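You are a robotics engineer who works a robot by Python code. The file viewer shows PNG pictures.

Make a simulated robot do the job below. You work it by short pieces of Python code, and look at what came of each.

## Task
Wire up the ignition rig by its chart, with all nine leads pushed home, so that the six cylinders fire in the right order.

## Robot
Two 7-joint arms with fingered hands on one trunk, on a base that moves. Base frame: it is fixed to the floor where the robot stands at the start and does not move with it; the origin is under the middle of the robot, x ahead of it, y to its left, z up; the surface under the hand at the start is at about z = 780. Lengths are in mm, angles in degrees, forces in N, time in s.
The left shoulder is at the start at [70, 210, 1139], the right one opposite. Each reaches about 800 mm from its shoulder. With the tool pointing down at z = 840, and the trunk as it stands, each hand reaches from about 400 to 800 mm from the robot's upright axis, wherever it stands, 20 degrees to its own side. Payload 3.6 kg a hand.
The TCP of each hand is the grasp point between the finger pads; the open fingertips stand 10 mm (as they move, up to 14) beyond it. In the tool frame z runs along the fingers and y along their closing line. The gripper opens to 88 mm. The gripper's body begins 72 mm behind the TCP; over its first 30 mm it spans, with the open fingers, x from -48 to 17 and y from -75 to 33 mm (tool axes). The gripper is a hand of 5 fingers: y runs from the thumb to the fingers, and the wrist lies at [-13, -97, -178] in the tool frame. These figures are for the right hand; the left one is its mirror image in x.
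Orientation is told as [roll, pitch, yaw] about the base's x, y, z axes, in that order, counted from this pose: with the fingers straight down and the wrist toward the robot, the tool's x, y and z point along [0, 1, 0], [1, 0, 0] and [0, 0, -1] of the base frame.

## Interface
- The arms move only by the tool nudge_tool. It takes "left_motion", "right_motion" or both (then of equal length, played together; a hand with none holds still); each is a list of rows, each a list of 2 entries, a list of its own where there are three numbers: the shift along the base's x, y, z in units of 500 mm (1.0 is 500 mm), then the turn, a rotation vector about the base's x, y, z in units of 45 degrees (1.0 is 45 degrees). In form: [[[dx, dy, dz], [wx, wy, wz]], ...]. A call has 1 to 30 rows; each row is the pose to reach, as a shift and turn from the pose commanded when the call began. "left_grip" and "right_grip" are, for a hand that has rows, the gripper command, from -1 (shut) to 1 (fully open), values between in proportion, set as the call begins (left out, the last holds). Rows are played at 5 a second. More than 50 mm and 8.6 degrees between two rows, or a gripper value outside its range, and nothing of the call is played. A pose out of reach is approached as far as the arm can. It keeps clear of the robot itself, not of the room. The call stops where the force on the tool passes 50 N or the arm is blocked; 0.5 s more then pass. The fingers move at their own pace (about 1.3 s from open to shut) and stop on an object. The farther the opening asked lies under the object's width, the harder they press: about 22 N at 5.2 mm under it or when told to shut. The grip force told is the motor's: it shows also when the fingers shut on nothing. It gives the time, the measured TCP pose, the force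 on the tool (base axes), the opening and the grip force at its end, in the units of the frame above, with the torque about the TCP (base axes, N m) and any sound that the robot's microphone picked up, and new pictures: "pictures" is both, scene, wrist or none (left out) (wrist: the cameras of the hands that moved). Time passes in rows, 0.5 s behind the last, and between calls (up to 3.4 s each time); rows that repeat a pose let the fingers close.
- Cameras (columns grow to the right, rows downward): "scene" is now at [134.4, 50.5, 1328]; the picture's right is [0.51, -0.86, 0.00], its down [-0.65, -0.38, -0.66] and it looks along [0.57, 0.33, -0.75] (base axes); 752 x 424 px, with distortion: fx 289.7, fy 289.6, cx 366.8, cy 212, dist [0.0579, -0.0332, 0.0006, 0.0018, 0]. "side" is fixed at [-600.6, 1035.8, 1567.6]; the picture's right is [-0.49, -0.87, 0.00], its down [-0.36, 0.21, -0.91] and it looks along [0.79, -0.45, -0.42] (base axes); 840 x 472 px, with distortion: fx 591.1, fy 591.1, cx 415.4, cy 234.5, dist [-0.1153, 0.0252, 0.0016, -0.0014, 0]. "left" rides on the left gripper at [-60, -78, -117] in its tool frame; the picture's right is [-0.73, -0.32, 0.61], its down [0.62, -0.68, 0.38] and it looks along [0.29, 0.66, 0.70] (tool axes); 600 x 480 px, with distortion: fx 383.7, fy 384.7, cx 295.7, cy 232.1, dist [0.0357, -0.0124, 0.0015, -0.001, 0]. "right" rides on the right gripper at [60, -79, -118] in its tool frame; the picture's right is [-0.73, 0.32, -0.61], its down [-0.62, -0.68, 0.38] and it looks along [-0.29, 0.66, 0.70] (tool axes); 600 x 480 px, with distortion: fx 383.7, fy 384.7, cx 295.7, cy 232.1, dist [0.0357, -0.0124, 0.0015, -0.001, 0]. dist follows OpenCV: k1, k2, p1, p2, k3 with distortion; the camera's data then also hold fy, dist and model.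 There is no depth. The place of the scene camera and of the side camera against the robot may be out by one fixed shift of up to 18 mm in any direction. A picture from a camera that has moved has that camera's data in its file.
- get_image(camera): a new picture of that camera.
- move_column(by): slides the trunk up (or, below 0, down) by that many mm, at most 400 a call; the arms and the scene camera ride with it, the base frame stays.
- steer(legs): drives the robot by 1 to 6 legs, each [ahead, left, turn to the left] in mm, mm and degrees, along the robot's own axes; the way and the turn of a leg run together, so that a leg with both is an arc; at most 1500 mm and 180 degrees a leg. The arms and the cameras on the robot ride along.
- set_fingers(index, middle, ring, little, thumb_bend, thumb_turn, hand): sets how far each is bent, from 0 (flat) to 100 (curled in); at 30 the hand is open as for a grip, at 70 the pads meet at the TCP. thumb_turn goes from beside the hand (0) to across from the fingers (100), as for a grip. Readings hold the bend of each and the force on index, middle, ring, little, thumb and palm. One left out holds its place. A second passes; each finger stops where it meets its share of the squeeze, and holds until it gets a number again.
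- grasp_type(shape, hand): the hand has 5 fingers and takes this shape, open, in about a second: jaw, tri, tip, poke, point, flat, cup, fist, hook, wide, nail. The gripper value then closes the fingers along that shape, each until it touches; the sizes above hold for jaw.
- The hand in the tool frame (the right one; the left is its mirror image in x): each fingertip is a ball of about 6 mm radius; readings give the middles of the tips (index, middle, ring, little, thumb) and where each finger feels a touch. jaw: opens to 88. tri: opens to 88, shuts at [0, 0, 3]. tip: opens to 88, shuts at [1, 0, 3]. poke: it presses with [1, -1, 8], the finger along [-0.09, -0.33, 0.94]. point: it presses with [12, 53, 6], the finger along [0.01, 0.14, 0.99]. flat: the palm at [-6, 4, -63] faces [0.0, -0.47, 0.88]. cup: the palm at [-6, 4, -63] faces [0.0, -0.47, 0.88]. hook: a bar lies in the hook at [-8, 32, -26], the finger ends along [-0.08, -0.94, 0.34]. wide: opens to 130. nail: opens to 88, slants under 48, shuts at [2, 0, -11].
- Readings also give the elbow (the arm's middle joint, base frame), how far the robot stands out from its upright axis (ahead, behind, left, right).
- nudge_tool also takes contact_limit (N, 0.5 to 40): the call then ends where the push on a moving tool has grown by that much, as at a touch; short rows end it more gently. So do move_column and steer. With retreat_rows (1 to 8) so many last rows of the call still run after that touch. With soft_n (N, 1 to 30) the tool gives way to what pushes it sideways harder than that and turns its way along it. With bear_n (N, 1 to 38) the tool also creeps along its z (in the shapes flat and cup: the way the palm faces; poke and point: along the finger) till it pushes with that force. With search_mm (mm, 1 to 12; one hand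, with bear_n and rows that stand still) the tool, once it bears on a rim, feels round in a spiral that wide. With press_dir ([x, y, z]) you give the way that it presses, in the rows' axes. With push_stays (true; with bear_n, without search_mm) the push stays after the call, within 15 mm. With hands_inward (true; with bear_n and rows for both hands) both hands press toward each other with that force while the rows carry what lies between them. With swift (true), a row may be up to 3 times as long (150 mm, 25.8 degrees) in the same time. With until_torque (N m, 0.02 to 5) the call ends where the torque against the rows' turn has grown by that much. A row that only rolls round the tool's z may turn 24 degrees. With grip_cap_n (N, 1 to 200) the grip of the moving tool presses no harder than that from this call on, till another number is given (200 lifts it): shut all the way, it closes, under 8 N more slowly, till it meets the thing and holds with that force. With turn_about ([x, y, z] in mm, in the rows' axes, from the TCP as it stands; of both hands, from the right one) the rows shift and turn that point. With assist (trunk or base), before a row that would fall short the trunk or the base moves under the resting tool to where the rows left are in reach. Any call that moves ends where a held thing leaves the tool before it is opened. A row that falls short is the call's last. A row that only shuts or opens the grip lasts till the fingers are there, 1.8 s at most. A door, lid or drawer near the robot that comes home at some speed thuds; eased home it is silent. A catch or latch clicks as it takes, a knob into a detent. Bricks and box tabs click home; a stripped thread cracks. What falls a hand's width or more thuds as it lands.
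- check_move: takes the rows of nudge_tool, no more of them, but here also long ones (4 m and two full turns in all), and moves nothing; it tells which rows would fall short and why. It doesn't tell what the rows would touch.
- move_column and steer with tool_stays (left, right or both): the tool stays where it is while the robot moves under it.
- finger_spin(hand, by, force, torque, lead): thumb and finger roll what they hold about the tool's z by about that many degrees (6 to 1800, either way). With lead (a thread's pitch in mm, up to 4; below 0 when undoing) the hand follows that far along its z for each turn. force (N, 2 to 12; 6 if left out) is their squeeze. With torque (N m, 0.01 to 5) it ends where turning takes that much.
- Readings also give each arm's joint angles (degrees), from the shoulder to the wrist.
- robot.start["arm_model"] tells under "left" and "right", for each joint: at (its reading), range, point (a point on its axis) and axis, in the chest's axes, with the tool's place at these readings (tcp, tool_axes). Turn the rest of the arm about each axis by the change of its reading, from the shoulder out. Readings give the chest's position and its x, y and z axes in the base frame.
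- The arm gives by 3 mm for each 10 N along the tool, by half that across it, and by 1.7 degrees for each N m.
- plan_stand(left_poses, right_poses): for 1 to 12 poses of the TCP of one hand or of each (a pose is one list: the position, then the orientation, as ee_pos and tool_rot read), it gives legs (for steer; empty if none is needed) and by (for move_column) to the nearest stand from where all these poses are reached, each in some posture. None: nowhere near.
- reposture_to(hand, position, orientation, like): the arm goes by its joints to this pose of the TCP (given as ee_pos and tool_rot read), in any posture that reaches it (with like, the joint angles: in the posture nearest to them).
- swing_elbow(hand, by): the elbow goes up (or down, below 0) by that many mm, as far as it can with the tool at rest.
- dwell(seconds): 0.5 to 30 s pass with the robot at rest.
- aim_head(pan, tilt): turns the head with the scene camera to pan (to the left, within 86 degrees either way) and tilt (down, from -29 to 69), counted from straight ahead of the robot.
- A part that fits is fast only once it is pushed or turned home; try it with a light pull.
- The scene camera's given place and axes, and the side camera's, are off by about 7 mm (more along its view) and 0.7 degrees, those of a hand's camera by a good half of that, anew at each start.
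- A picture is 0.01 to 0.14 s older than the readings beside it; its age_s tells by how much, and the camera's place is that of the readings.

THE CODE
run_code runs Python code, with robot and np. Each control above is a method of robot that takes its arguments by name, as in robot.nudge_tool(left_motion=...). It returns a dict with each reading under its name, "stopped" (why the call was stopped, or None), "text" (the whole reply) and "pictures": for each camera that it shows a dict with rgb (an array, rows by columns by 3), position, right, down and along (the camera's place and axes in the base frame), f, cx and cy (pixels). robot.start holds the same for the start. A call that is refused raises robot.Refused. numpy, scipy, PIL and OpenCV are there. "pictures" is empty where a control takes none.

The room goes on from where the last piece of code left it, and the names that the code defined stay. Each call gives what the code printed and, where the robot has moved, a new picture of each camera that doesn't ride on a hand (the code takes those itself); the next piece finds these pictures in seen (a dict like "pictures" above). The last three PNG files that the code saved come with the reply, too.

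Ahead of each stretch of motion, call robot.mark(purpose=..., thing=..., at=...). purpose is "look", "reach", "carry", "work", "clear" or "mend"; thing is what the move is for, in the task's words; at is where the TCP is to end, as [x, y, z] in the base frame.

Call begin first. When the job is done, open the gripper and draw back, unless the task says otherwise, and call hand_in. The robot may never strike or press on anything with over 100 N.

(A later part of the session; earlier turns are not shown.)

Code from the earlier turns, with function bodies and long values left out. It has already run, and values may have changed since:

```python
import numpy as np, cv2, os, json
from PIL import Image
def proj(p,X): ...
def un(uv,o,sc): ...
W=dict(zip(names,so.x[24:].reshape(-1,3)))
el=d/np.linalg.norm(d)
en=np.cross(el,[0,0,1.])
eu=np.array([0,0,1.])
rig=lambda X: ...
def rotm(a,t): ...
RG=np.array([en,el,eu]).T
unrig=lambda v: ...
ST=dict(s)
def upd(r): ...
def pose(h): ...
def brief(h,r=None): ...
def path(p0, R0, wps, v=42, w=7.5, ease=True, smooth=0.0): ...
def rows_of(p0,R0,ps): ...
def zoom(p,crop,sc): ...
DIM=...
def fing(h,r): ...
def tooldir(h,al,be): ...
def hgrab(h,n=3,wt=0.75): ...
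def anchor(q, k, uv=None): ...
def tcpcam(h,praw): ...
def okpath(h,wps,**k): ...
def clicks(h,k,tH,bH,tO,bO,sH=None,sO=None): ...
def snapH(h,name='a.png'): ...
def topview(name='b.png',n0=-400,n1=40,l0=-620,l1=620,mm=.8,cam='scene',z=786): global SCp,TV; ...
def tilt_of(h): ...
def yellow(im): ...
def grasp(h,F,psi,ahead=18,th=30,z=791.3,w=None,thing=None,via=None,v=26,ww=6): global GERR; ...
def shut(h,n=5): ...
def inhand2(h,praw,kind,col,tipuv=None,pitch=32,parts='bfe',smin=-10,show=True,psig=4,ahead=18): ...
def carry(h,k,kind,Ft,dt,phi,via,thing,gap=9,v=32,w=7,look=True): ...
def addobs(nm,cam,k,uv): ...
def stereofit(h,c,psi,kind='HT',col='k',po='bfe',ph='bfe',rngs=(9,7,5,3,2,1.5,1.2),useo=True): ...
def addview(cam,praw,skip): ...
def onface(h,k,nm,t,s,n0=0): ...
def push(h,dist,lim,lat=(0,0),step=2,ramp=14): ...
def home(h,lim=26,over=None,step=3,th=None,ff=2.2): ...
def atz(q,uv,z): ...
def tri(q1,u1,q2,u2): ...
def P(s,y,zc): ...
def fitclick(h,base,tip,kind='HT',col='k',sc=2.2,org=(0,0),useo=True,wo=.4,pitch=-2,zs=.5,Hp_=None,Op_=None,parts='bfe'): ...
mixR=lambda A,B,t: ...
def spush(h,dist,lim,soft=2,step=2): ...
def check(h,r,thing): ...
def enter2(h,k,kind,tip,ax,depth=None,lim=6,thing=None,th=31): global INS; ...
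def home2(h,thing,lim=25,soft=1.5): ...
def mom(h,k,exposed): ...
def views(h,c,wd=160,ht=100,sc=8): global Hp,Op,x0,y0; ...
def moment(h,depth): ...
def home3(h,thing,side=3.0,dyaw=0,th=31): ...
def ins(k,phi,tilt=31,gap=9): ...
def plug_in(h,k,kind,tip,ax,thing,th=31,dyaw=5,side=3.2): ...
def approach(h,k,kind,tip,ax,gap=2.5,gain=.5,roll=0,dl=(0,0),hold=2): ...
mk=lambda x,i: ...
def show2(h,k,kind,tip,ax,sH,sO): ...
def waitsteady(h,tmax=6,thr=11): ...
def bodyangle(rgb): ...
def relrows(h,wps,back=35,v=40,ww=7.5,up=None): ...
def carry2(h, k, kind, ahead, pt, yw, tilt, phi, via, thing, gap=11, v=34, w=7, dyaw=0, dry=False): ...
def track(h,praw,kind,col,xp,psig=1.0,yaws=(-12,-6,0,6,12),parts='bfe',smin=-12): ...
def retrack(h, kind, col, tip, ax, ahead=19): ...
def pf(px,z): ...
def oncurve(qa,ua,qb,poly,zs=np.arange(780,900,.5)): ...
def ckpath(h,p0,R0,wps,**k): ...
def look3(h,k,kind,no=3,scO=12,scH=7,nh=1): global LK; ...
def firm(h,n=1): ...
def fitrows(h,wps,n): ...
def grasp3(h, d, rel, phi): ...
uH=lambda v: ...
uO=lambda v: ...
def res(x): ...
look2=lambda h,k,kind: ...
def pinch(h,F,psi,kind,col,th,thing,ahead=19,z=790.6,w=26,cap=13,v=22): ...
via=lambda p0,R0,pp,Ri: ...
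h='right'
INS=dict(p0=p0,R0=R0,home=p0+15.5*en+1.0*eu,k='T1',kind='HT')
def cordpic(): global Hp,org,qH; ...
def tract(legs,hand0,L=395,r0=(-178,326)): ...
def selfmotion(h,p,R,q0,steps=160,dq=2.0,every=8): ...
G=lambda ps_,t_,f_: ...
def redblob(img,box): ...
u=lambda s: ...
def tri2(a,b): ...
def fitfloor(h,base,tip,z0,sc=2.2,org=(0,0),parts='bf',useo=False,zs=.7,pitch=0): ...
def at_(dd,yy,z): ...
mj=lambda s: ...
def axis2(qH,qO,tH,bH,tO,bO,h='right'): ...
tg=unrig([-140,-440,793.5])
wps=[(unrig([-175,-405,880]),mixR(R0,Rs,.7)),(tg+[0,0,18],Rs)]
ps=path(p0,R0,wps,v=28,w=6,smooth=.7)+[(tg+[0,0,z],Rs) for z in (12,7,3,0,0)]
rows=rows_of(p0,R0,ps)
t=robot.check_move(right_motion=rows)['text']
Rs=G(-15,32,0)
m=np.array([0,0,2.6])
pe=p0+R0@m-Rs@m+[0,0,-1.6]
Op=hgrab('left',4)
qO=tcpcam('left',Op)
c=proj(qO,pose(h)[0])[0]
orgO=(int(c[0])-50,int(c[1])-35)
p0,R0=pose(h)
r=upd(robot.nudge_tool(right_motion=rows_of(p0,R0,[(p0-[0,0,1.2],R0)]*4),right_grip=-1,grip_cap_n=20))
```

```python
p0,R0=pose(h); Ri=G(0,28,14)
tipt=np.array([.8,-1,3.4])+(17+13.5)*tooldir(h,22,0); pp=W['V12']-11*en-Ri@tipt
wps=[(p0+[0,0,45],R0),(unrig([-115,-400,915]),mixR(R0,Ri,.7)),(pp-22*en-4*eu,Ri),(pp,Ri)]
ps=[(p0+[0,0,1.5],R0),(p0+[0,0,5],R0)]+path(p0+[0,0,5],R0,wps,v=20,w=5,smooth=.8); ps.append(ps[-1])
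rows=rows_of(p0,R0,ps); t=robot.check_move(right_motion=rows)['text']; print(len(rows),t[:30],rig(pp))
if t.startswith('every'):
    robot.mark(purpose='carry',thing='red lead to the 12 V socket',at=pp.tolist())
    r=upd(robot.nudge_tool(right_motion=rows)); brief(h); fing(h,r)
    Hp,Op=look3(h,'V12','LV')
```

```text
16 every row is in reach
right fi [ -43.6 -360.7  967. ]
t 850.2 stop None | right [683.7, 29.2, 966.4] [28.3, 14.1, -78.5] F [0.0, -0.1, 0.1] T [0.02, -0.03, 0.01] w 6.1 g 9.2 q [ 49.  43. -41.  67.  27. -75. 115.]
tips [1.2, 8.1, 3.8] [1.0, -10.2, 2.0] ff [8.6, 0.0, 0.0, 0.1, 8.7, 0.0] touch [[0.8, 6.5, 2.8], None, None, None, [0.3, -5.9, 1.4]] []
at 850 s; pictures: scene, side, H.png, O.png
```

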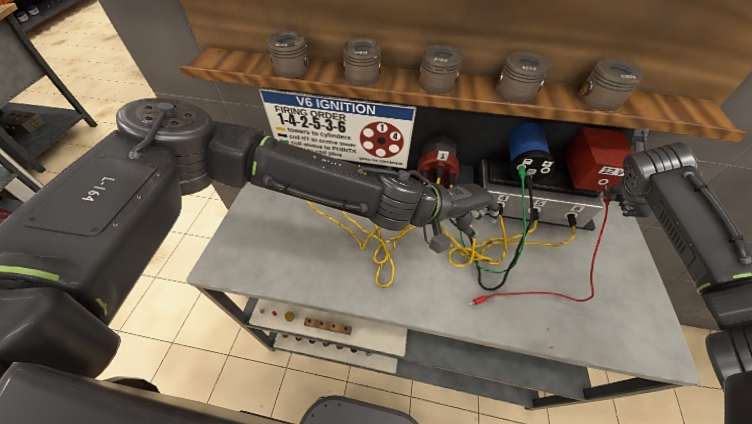

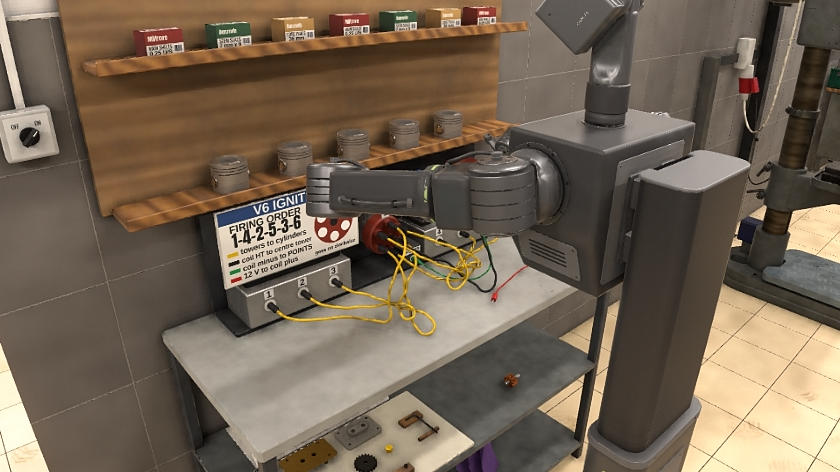

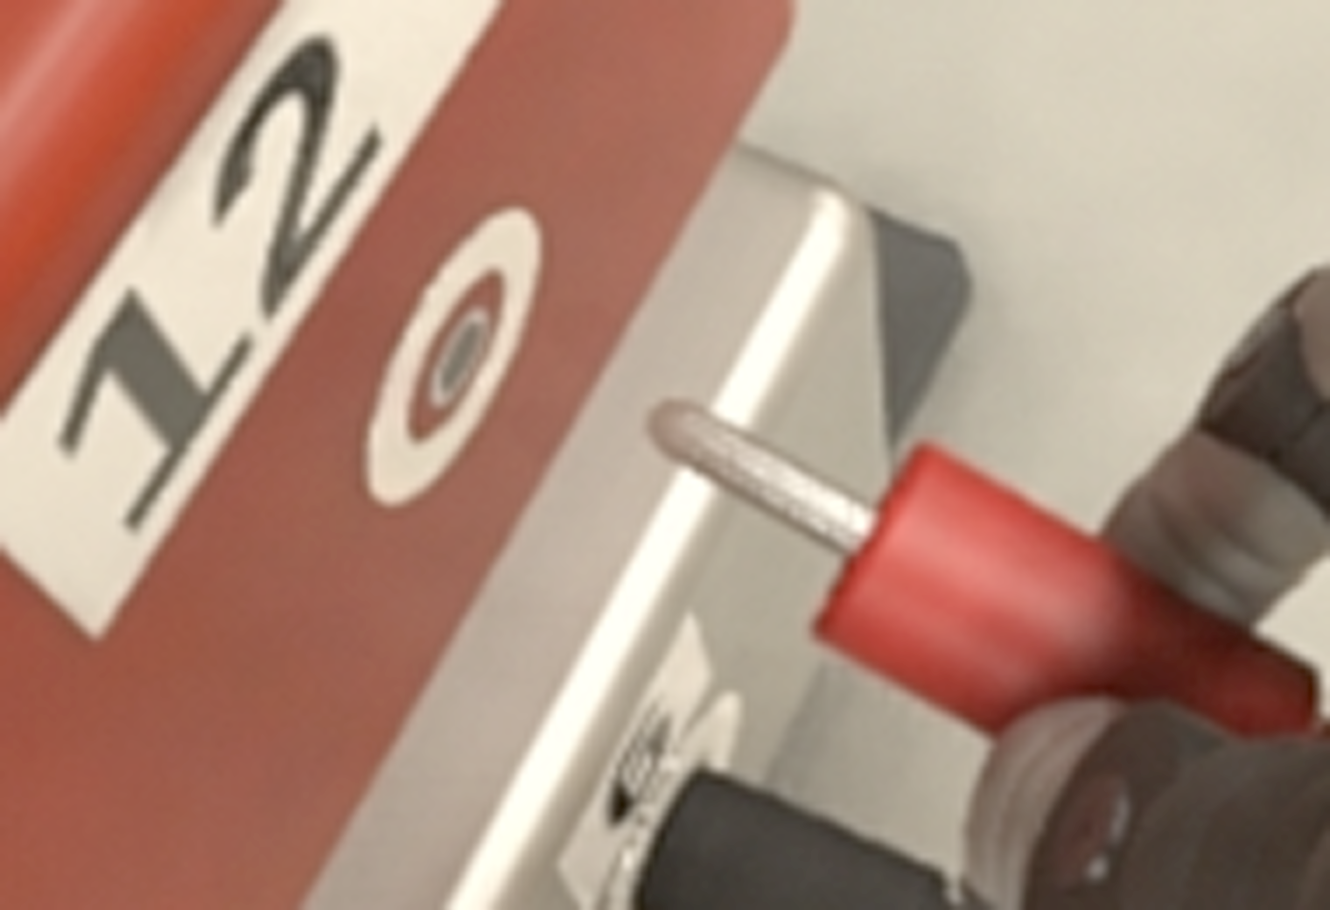

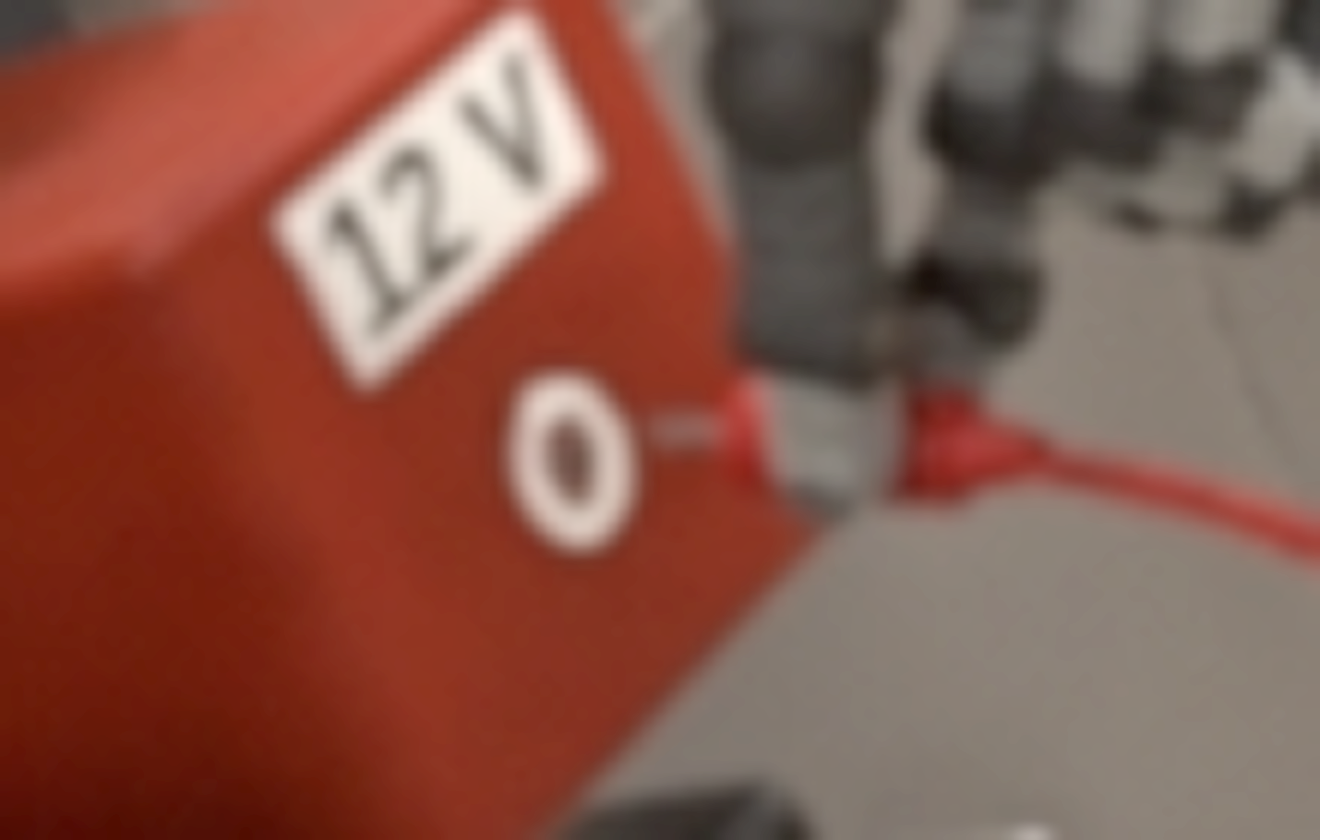

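```python
tip,ax=clicks(h,'V12',(650,414),(872,541),(646,428),(1050,459),sH=(459,356),sO=(572,462))
```

```text
anchor shifts [ 0.1  0.7 -0.2] [-0.7 -0.8  0.6] | tip-socket [-11.9  -0.6   1.8] axis l,z [-3.8 12.3] obs px resid [0.2 0. ]
tool tip [31.3  0.1 12.8] pitch 15.4 yaw 0.6
at 850 s; pictures: none, as the robot has not moved
```

```python
robot.mark(purpose='carry',thing='red lead to the 12 V socket',at=(pose(h)[0]+9*en).tolist())
Hp,Op=approach(h,'V12','LV',tip,ax,gap=2.8,gain=.35,hold=1)
```

```text
t 851.4 stop None | right [694.8, 30.2, 967.4] [23.9, 14.0, -78.1] F [-0.2, -0.2, -0.6] T [-0.02, 0.0, 0.0] w 6.2 g 8.9 q [ 53.  40. -42.  59.  28. -76. 109.]
tips [1.2, 8.1, 3.8] [1.0, -10.2, 2.0] ff [8.5, 0.0, 0.0, 0.1, 8.6, 0.0] touch [[0.6, 5.5, 4.1], None, None, None, [0.2, -5.8, 1.4]] []
tracking [ 2.1 -1.1  0.3]
at 851 s; pictures: scene, side, H.png, O.png
```

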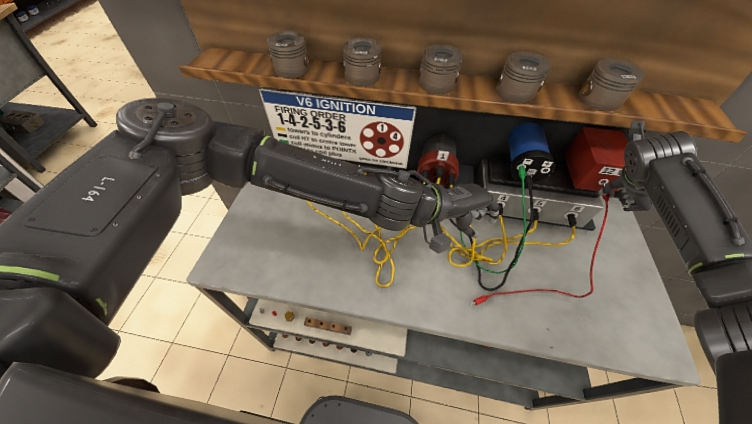

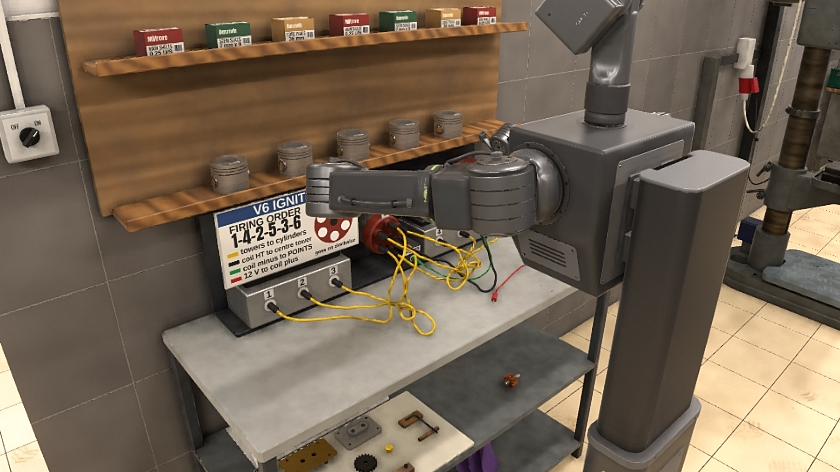

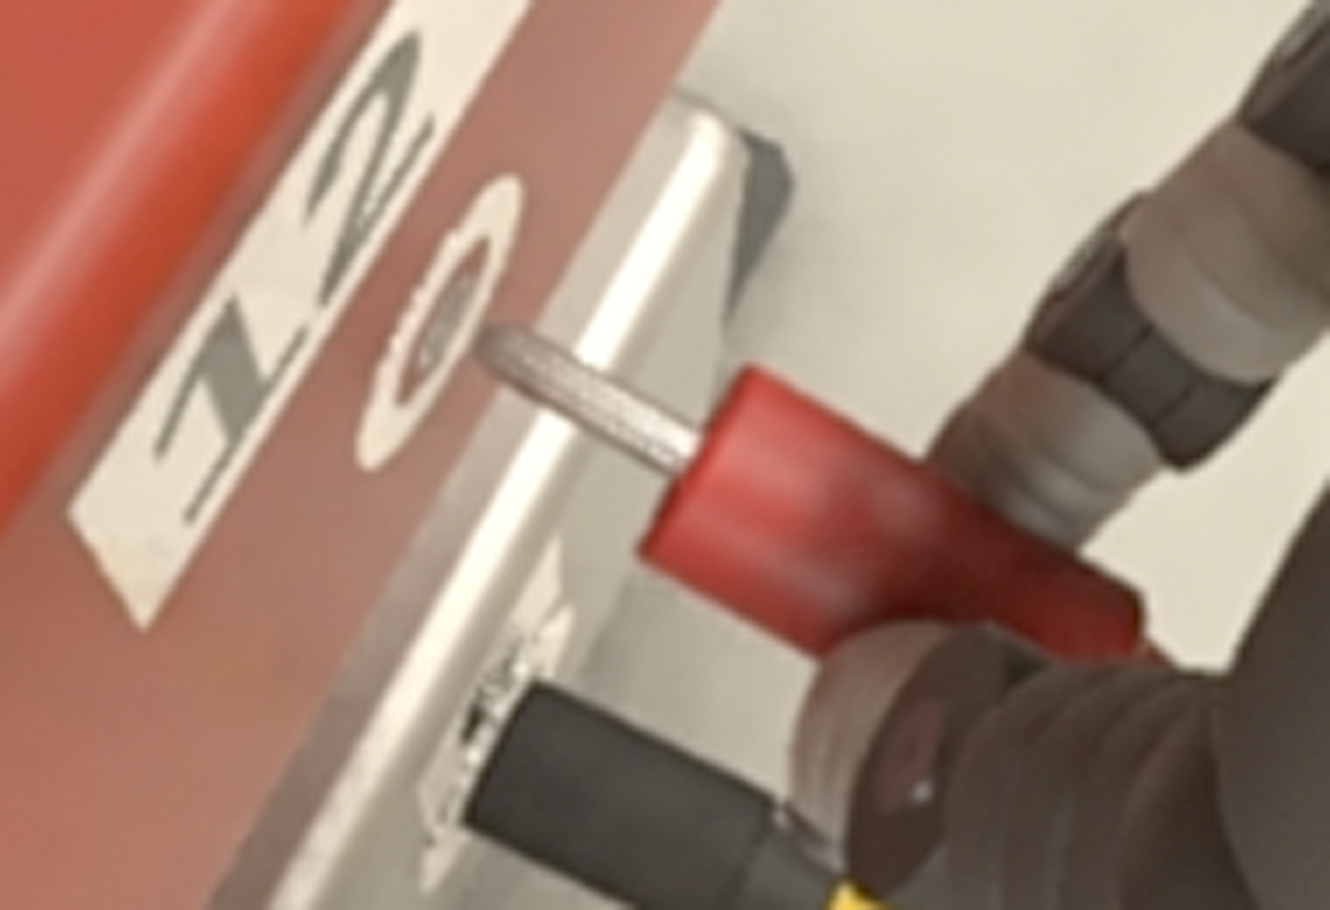

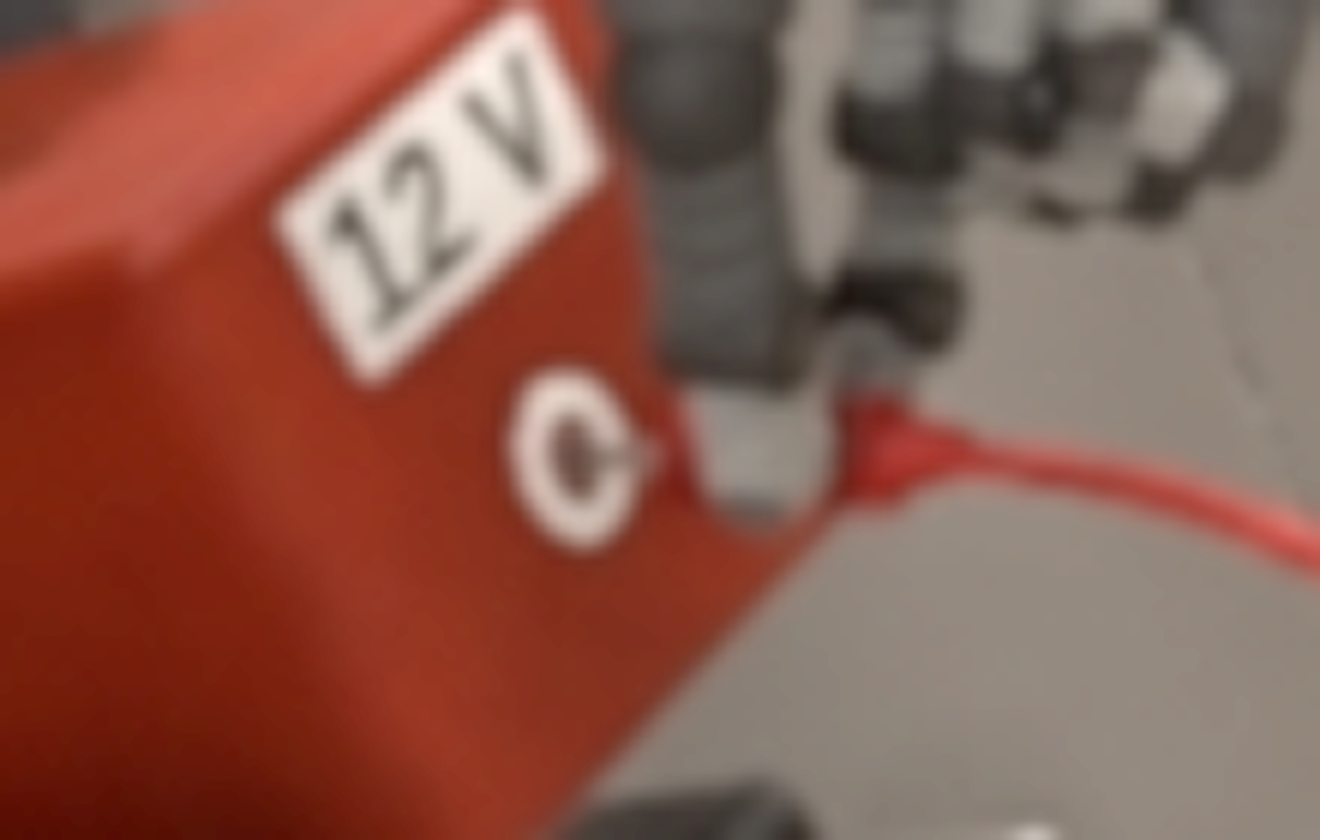

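```python
tip,ax=clicks(h,'V12',(476,337),(697,462),(590,456),(980,459),sH=(445,323),sO=(575,459))
```

```text
anchor shifts [-1.   1.6 -0.7] [-0.6 -0.7  0.5] | tip-socket [-1.9 -0.   0. ] axis l,z [-1.6  9.8] obs px resid [-0.2 -0. ]
tool tip [31.3 -0.  12.6] pitch 13.9 yaw -0.5
at 851 s; pictures: none, as the robot has not moved
```

```python
r=enter2(h,'V12','LV',tip,ax,thing='red lead at the 12 V socket',lim=4,th=None,depth=7)
Hp,Op=look3(h,'V12','LV')
```

```text
t 853.2 stop stopped in row 6 (right hand): the force on the tool changed by as much as was asked; the commanded pose now lies on the row's line, as far along as the tool got | right [700.9, 31.9, 971.0] [24.0, 14.0, -78.1] F [0.7, -0.3, -0.3] T [0.01, -0.01, -0.02] w 5.1 g 17.1 q [ 55.  39. -42.  56.  28. -76. 108.]
tips [1.0, 6.5, 2.4] [-0.8, -9.9, 1.3] ff [16.1, 0.1, 0.0, 0.0, 16.1, 0.1] touch [[1.4, 6.4, 3.2], None, None, None, [0.2, -6.4, 1.9]] []
depth 4.9 to home [ 8.6 -1.3  2. ] F rig [ 0.6 -0.4 -0.3] tilt 24
at 854 s; pictures: scene, side, H.png, O.png
```

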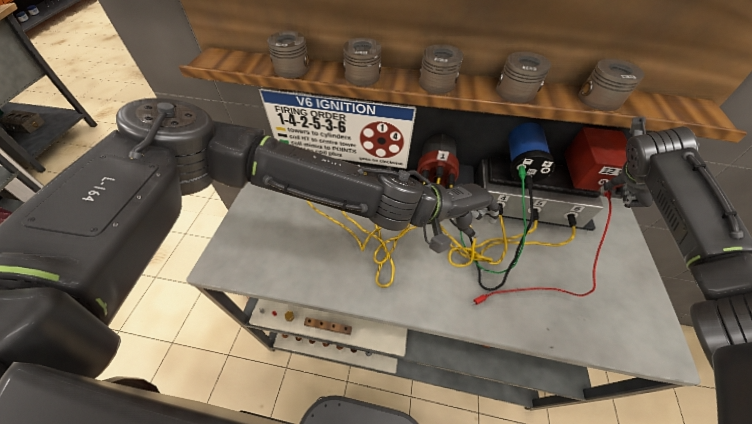

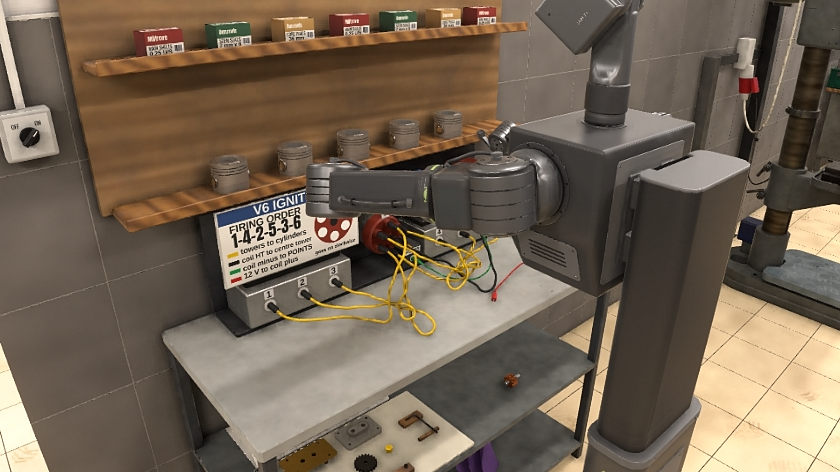

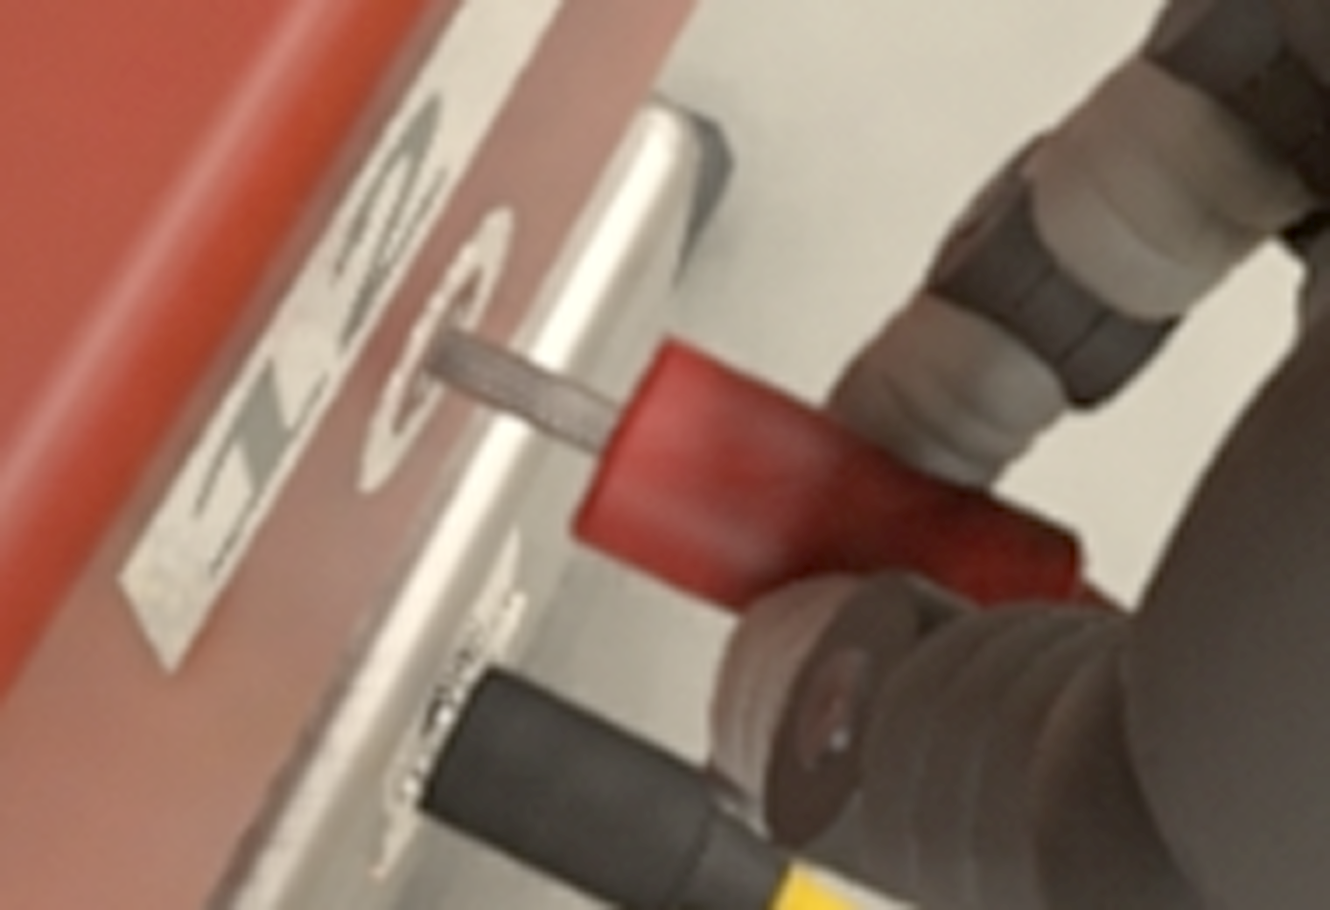

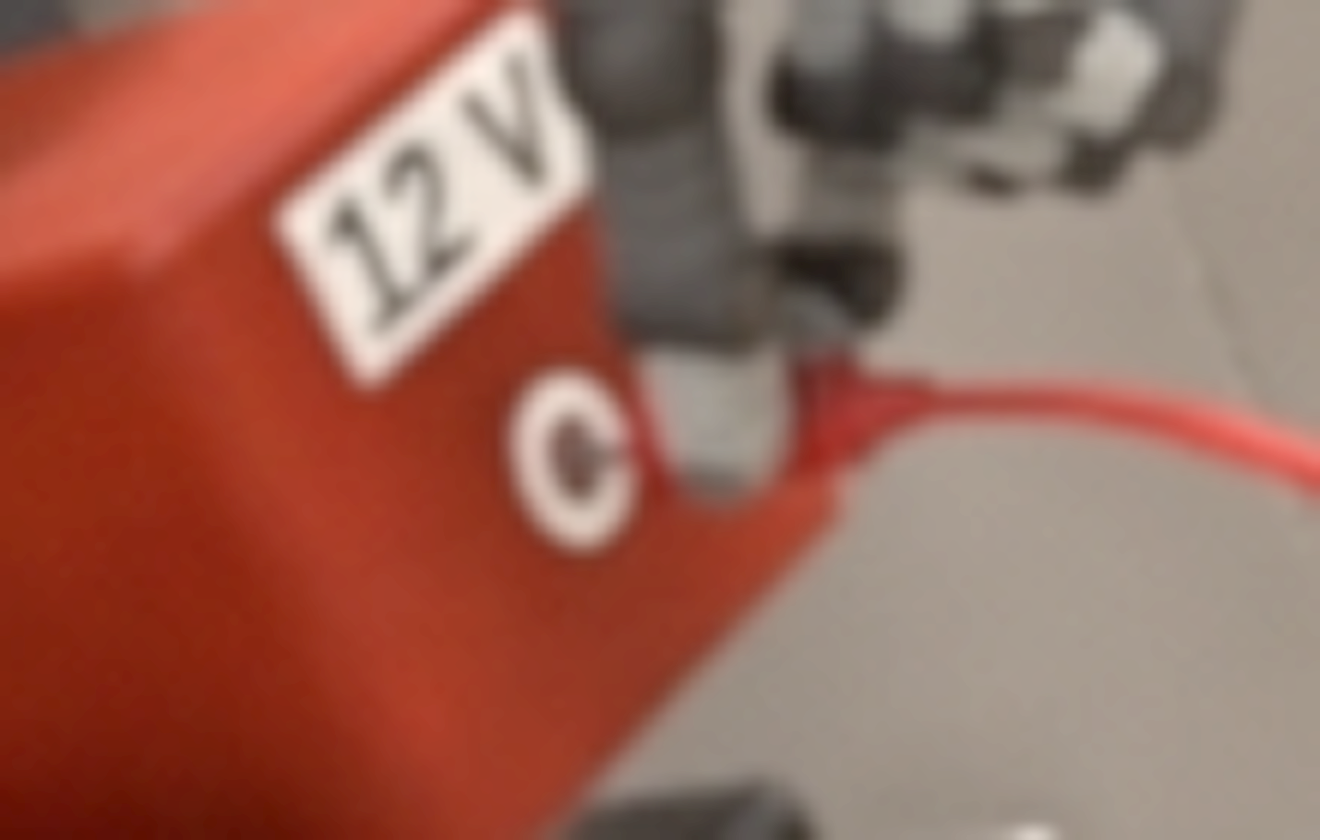

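```python
import inspect
h='right'
Hp,Op=look3(h,'V12','LV',no=4,nh=4,scO=12,scH=7)
print(LK['H'][1:],LK['O'][1:])
brief(h); print(ST['right_fingertips'], ST['right_finger forces'], ST.get('right_touch'))
print(DIM)
Image.fromarray(Hp['rgb'].astype(np.uint8)).resize((1200,960)).save('a.png')
```

```text
((149, 236), 7) ((257, 139), 12)
t 853.2 stop stopped in row 6 (right hand): the force on the tool changed by as much as was asked; the commanded pose now lies on the row's line, as far along as the tool got | right [700.9, 31.9, 971.0] [24.0, 14.0, -78.1] F [0.7, -0.3, -0.3] T [0.01, -0.01, -0.02] w 5.1 g 17.1 q [ 55.  39. -42.  56.  28. -76. 108.]
[[1.0, 6.5, 2.4], [-7.4, -2.4, -48.9], [-20.7, -3.8, -54.7], [-30.4, -4.1, -58.9], [-0.8, -9.9, 1.3]] [16.1, 0.1, 0.0, 0.0, 16.1, 0.1] [[1.4, 6.4, 3.2], None, None, None, [0.2, -6.4, 1.9]]
{'LV': {'rb': 6.2, 'lb': 26.0, 'rp': 1.8, 'lp': 13.5, 'lc': 10.0, 'r1': 4.2, 'r2': 2.6}, 'HT': {'rb': 8.0, 'lb': 27.5, 'rp': 3.0, 'lp': 30.0, 'lc': 10.0, 'r1': 6.0, 'r2': 4.2}}
at 854 s; pictures: H.png, O.png, a.png
```

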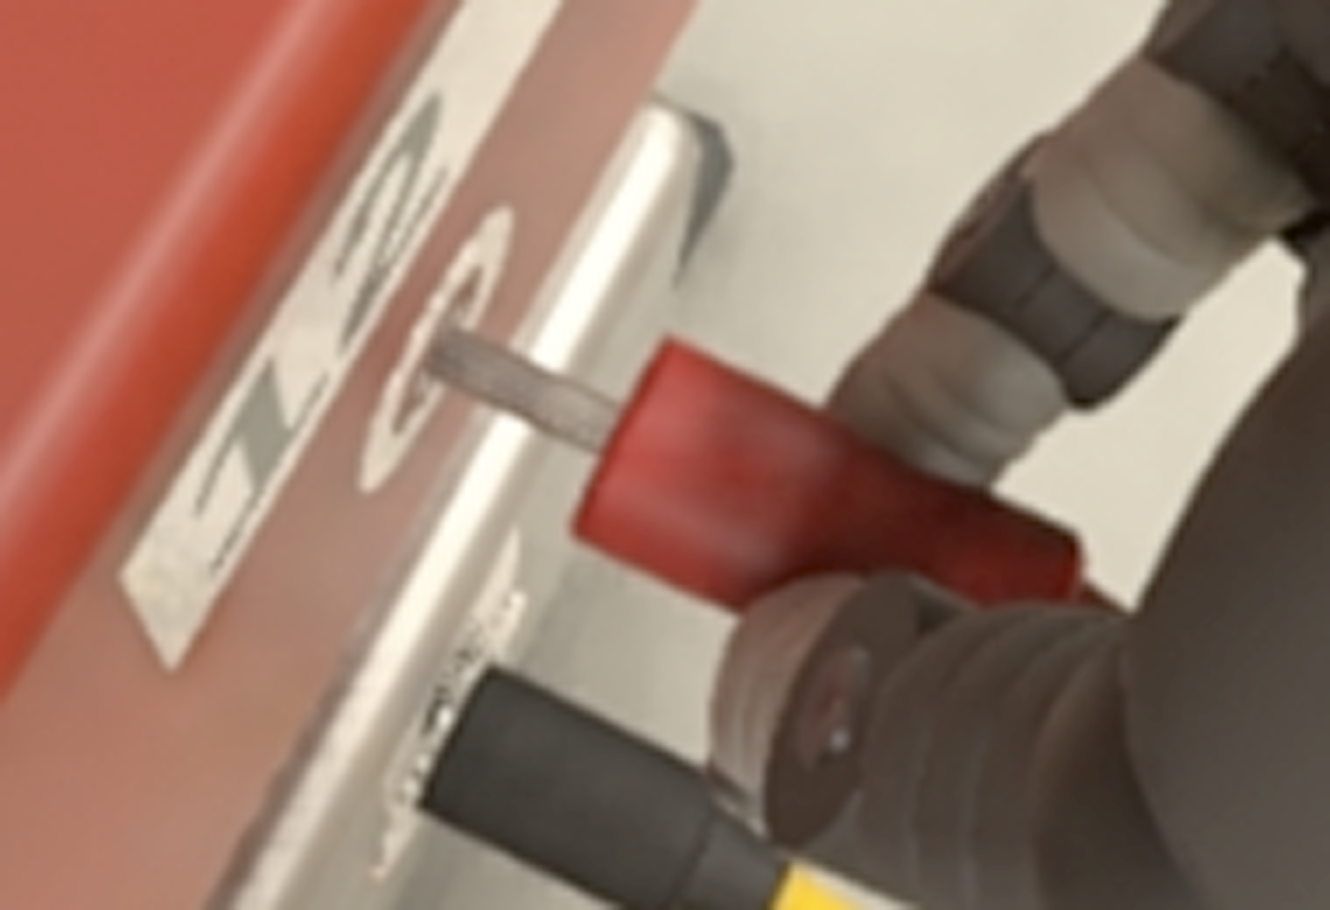

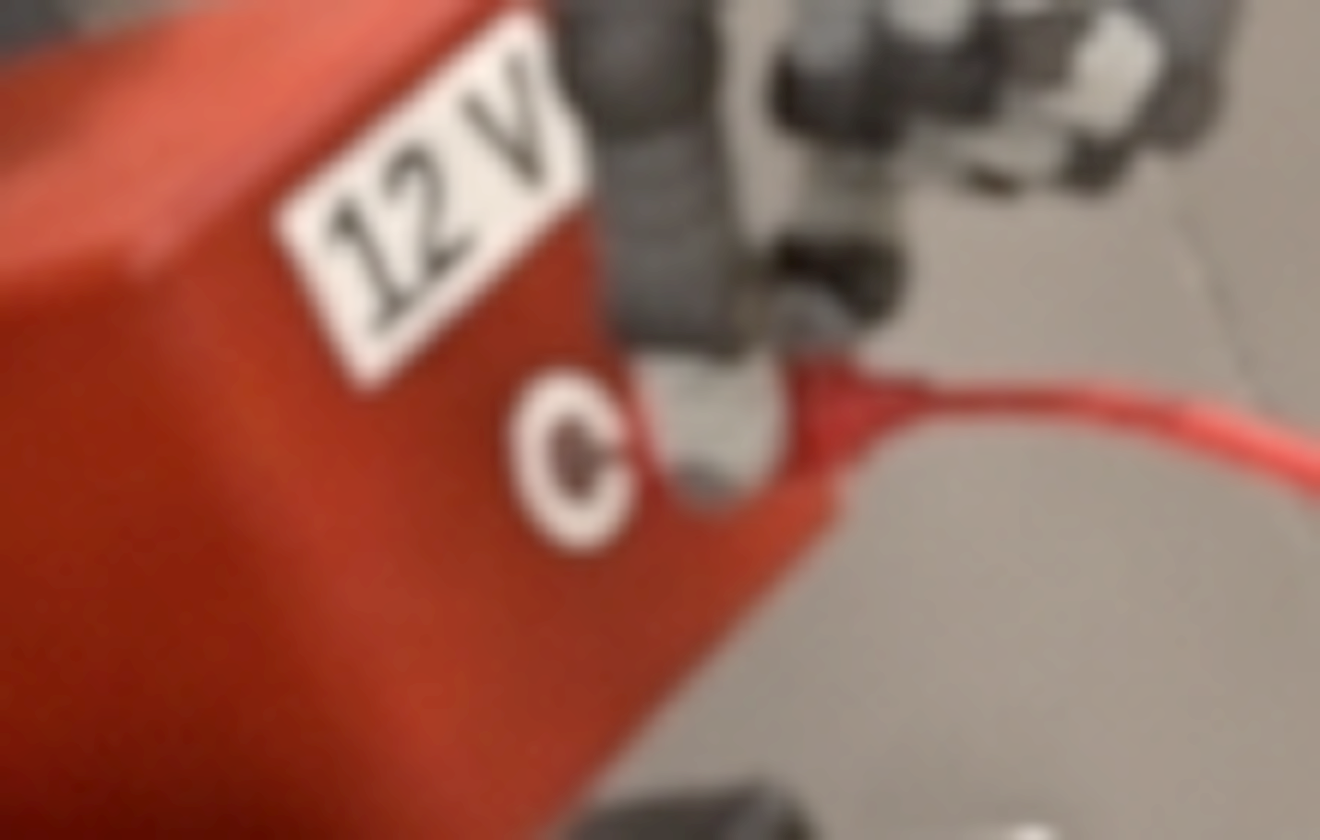

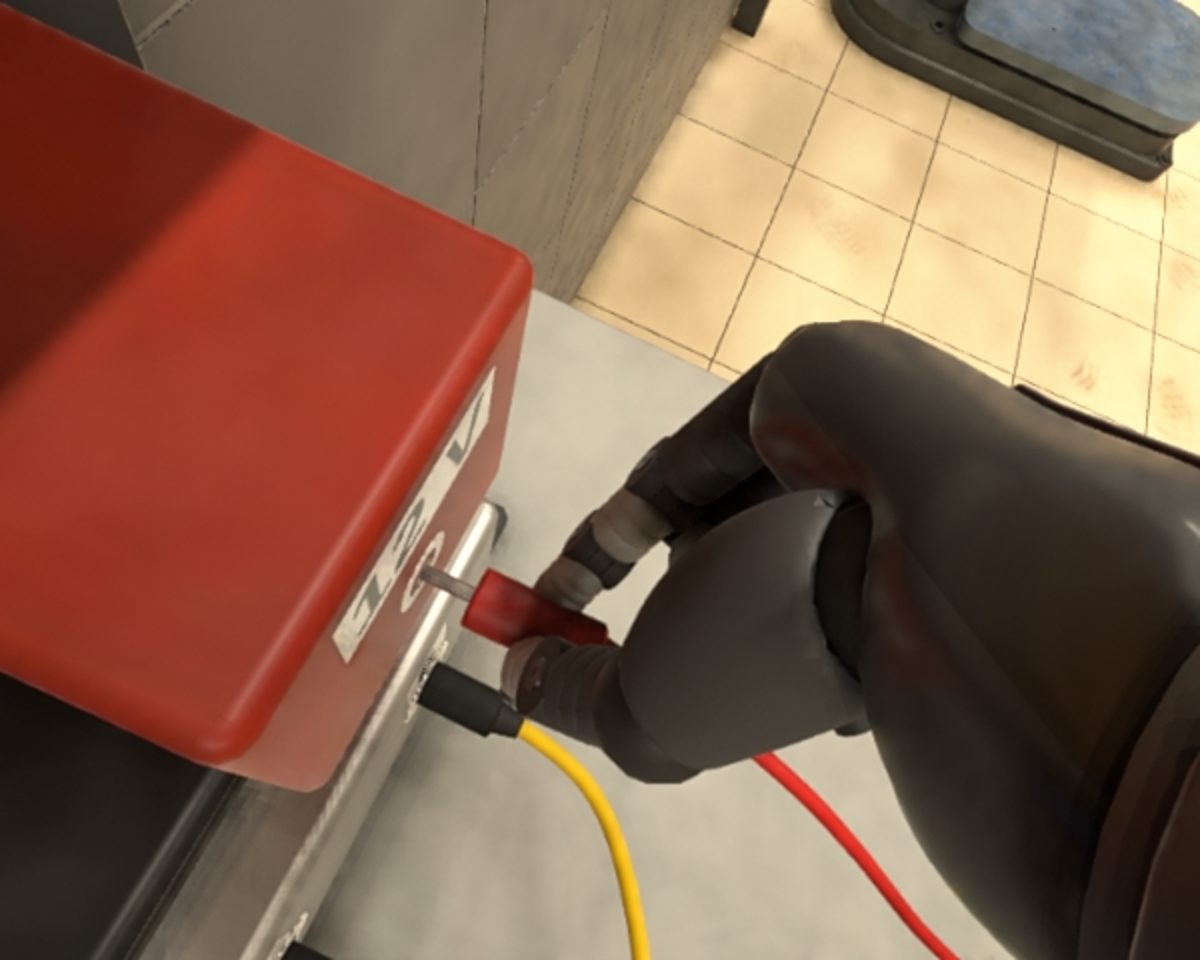

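```python
from PIL import ImageDraw
p,o,sc=LK['H']; q=tcpcam(h,p); q,sh=anchor(q,'V12',un((437,350),o,sc)); print(RG.T@sh)
im=Image.open('H.png').convert('RGB'); d=ImageDraw.Draw(im)
def P2(x): 
    u=proj(q,x)[0]; return ((u[0]-o[0]+.5)*sc,(u[1]-o[1]+.5)*sc)
dep=2.5
for s,rr in ((0,1.8),(13.5-dep,6.2),(13.5-dep+26,6.2)):
    pts=[P2(W['V12']-s*en+rr*(np.cos(a)*el+np.sin(a)*eu)) for a in np.linspace(0,2*np.pi,40)]
    d.line(pts,fill=(0,255,0),width=2)
d.line([P2(W['V12']),P2(W['V12']-50*en)],fill=(0,255,255),width=1)
p0,R0=pose(h)
for t in (ST['right_fingertips'][0],ST['right_fingertips'][4]):
    c=p0+sh+R0@np.array(t); u=P2(c); rr=6*383.7/np.linalg.norm(c-q['position'])*sc
    d.ellipse([u[0]-rr,u[1]-rr,u[0]+rr,u[1]+rr],outline=(255,255,0),width=2)
    print('tip rel socket',RG.T@(c-W['V12']))
im.save('a.png')
```

```text
[-1.  -0.1 -0.1]
tip rel socket [-27.4  -7.2  -0.2]
tip rel socket [-29.6   8.7   4. ]
at 854 s; pictures: a.png
```

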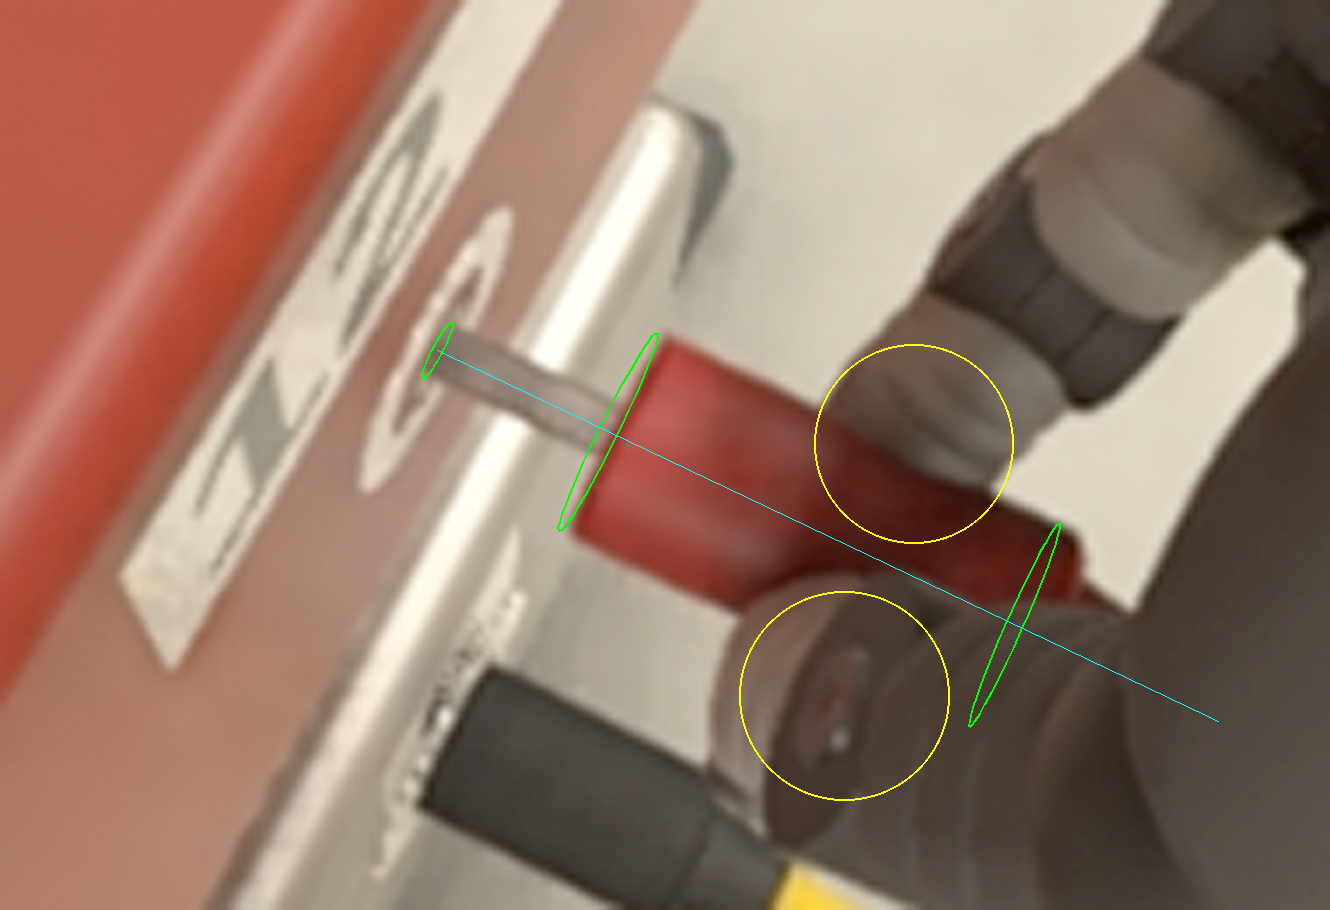

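```python
p,o,sc=LK['O']; q=tcpcam('left',p); q,sh=anchor(q,'V12',un((572,458),o,sc)); print(RG.T@sh)
im=Image.open('O.png').convert('RGB'); d=ImageDraw.Draw(im)
dep=1.8
for s,rr in ((0,1.8),(13.5-dep,6.2),(13.5-dep+26,6.2),(13.5-dep+36,2.6)):
    pts=[P2(W['V12']-s*en+rr*(np.cos(a)*el+np.sin(a)*eu)) for a in np.linspace(0,2*np.pi,40)]
    d.line(pts,fill=(0,255,0),width=2)
d.line([P2(W['V12']),P2(W['V12']-60*en)],fill=(0,255,255),width=1)
for t in (ST['right_fingertips'][0],ST['right_fingertips'][4]):
    c=p0+R0@np.array(t); u=P2(c); rr=6*383.7/np.linalg.norm(c-q['position'])*sc
    d.ellipse([u[0]-rr,u[1]-rr,u[0]+rr,u[1]+rr],outline=(255,255,0),width=2)
im.save('a.png')
```

```text
[-0.9 -0.9  0.2]
at 854 s; pictures: a.png
```

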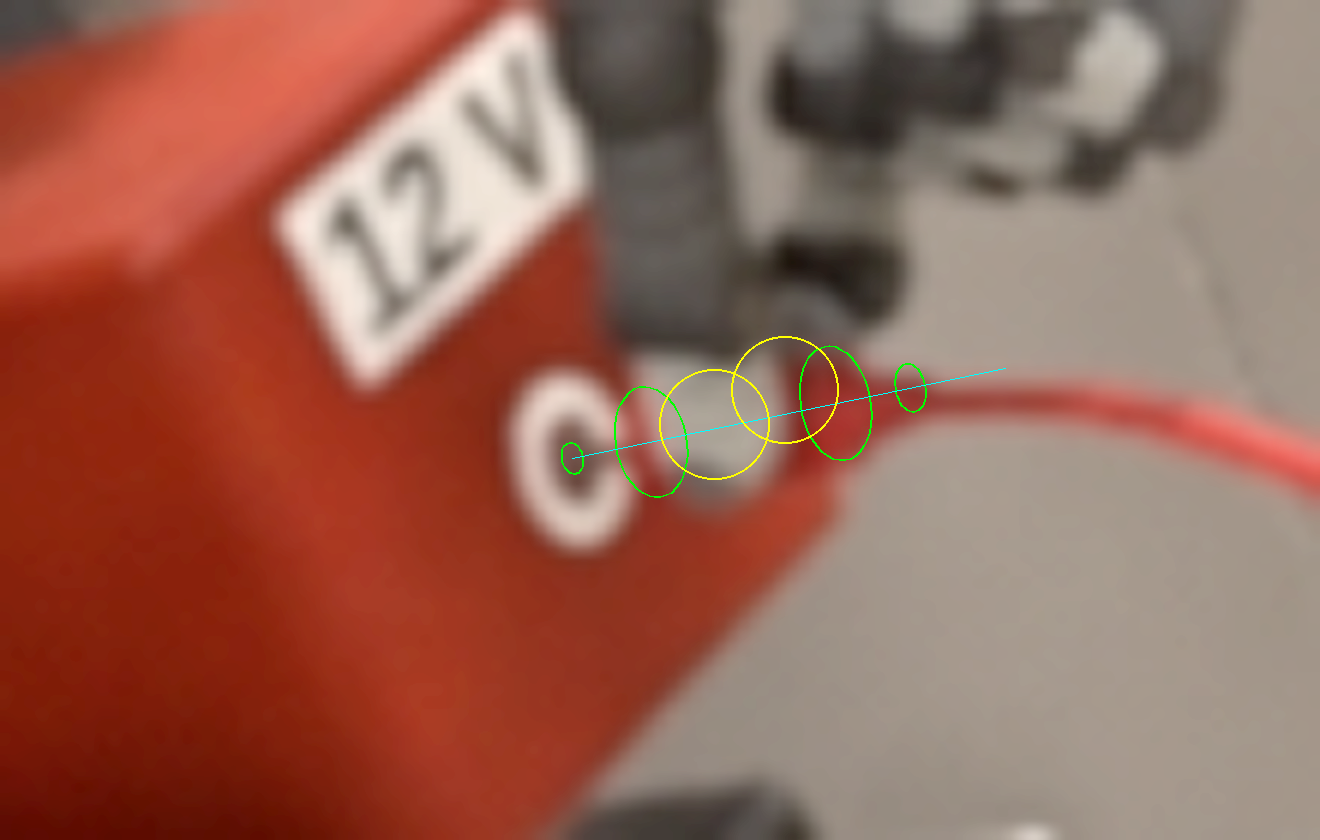

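```python
p0,R0=pose(h)
for dth in (0,4,8):
    R=R0@rotm(np.array([0,1.,0]),np.radians(dth))
    print(dth, 'cam at home', rig(p0+14*en+R@np.array([60,-79,-118.])), 'V12',rig(W['V12']))
```

```text
0 cam at home [  -7.7 -316.3 1118.4] V12 [   0.1 -359.9  967.8]
4 cam at home [ -16.9 -316.4 1118.5] V12 [   0.1 -359.9  967.8]
8 cam at home [ -26.1 -316.3 1118.1] V12 [   0.1 -359.9  967.8]
at 854 s; pictures: none, as the robot has not moved
```

```python
p0,R0=pose(h); INS['home']=p0+11.7*en
robot.mark(purpose='work',thing='red lead into the 12 V socket',at=INS['home'].tolist())
r=push(h,7.5,7,lat=(0,0),step=1.5)
moment(h,7)
p=snapH(h)
```

```text
t 855.8 stop None | right [706.1, 31.4, 972.5] [23.9, 14.0, -78.1] F [-5.0, -1.0, 0.7] T [0.04, 0.01, 0.01] w 5.5 g 19.9 q [ 56.  37. -42.  53.  28. -75. 106.]
tips [0.8, 8.5, 3.1] [0.0, -9.1, 1.2] ff [19.6, 0.1, 0.0, 0.0, 19.9, 0.1] touch [[1.4, 6.5, 2.3], None, None, None, [0.9, -4.8, 2.5]] []
to home [ 6.7  1.5 -1.5] F rig [-5.1  0.   0.7] HEARD None
  F rig [-5.1  0.   0.7] M [0.039, -0.003, -0.003] lever 29 dF [ 0.  -0.1  0.1]
at 856 s; pictures: scene, side, a.png
```

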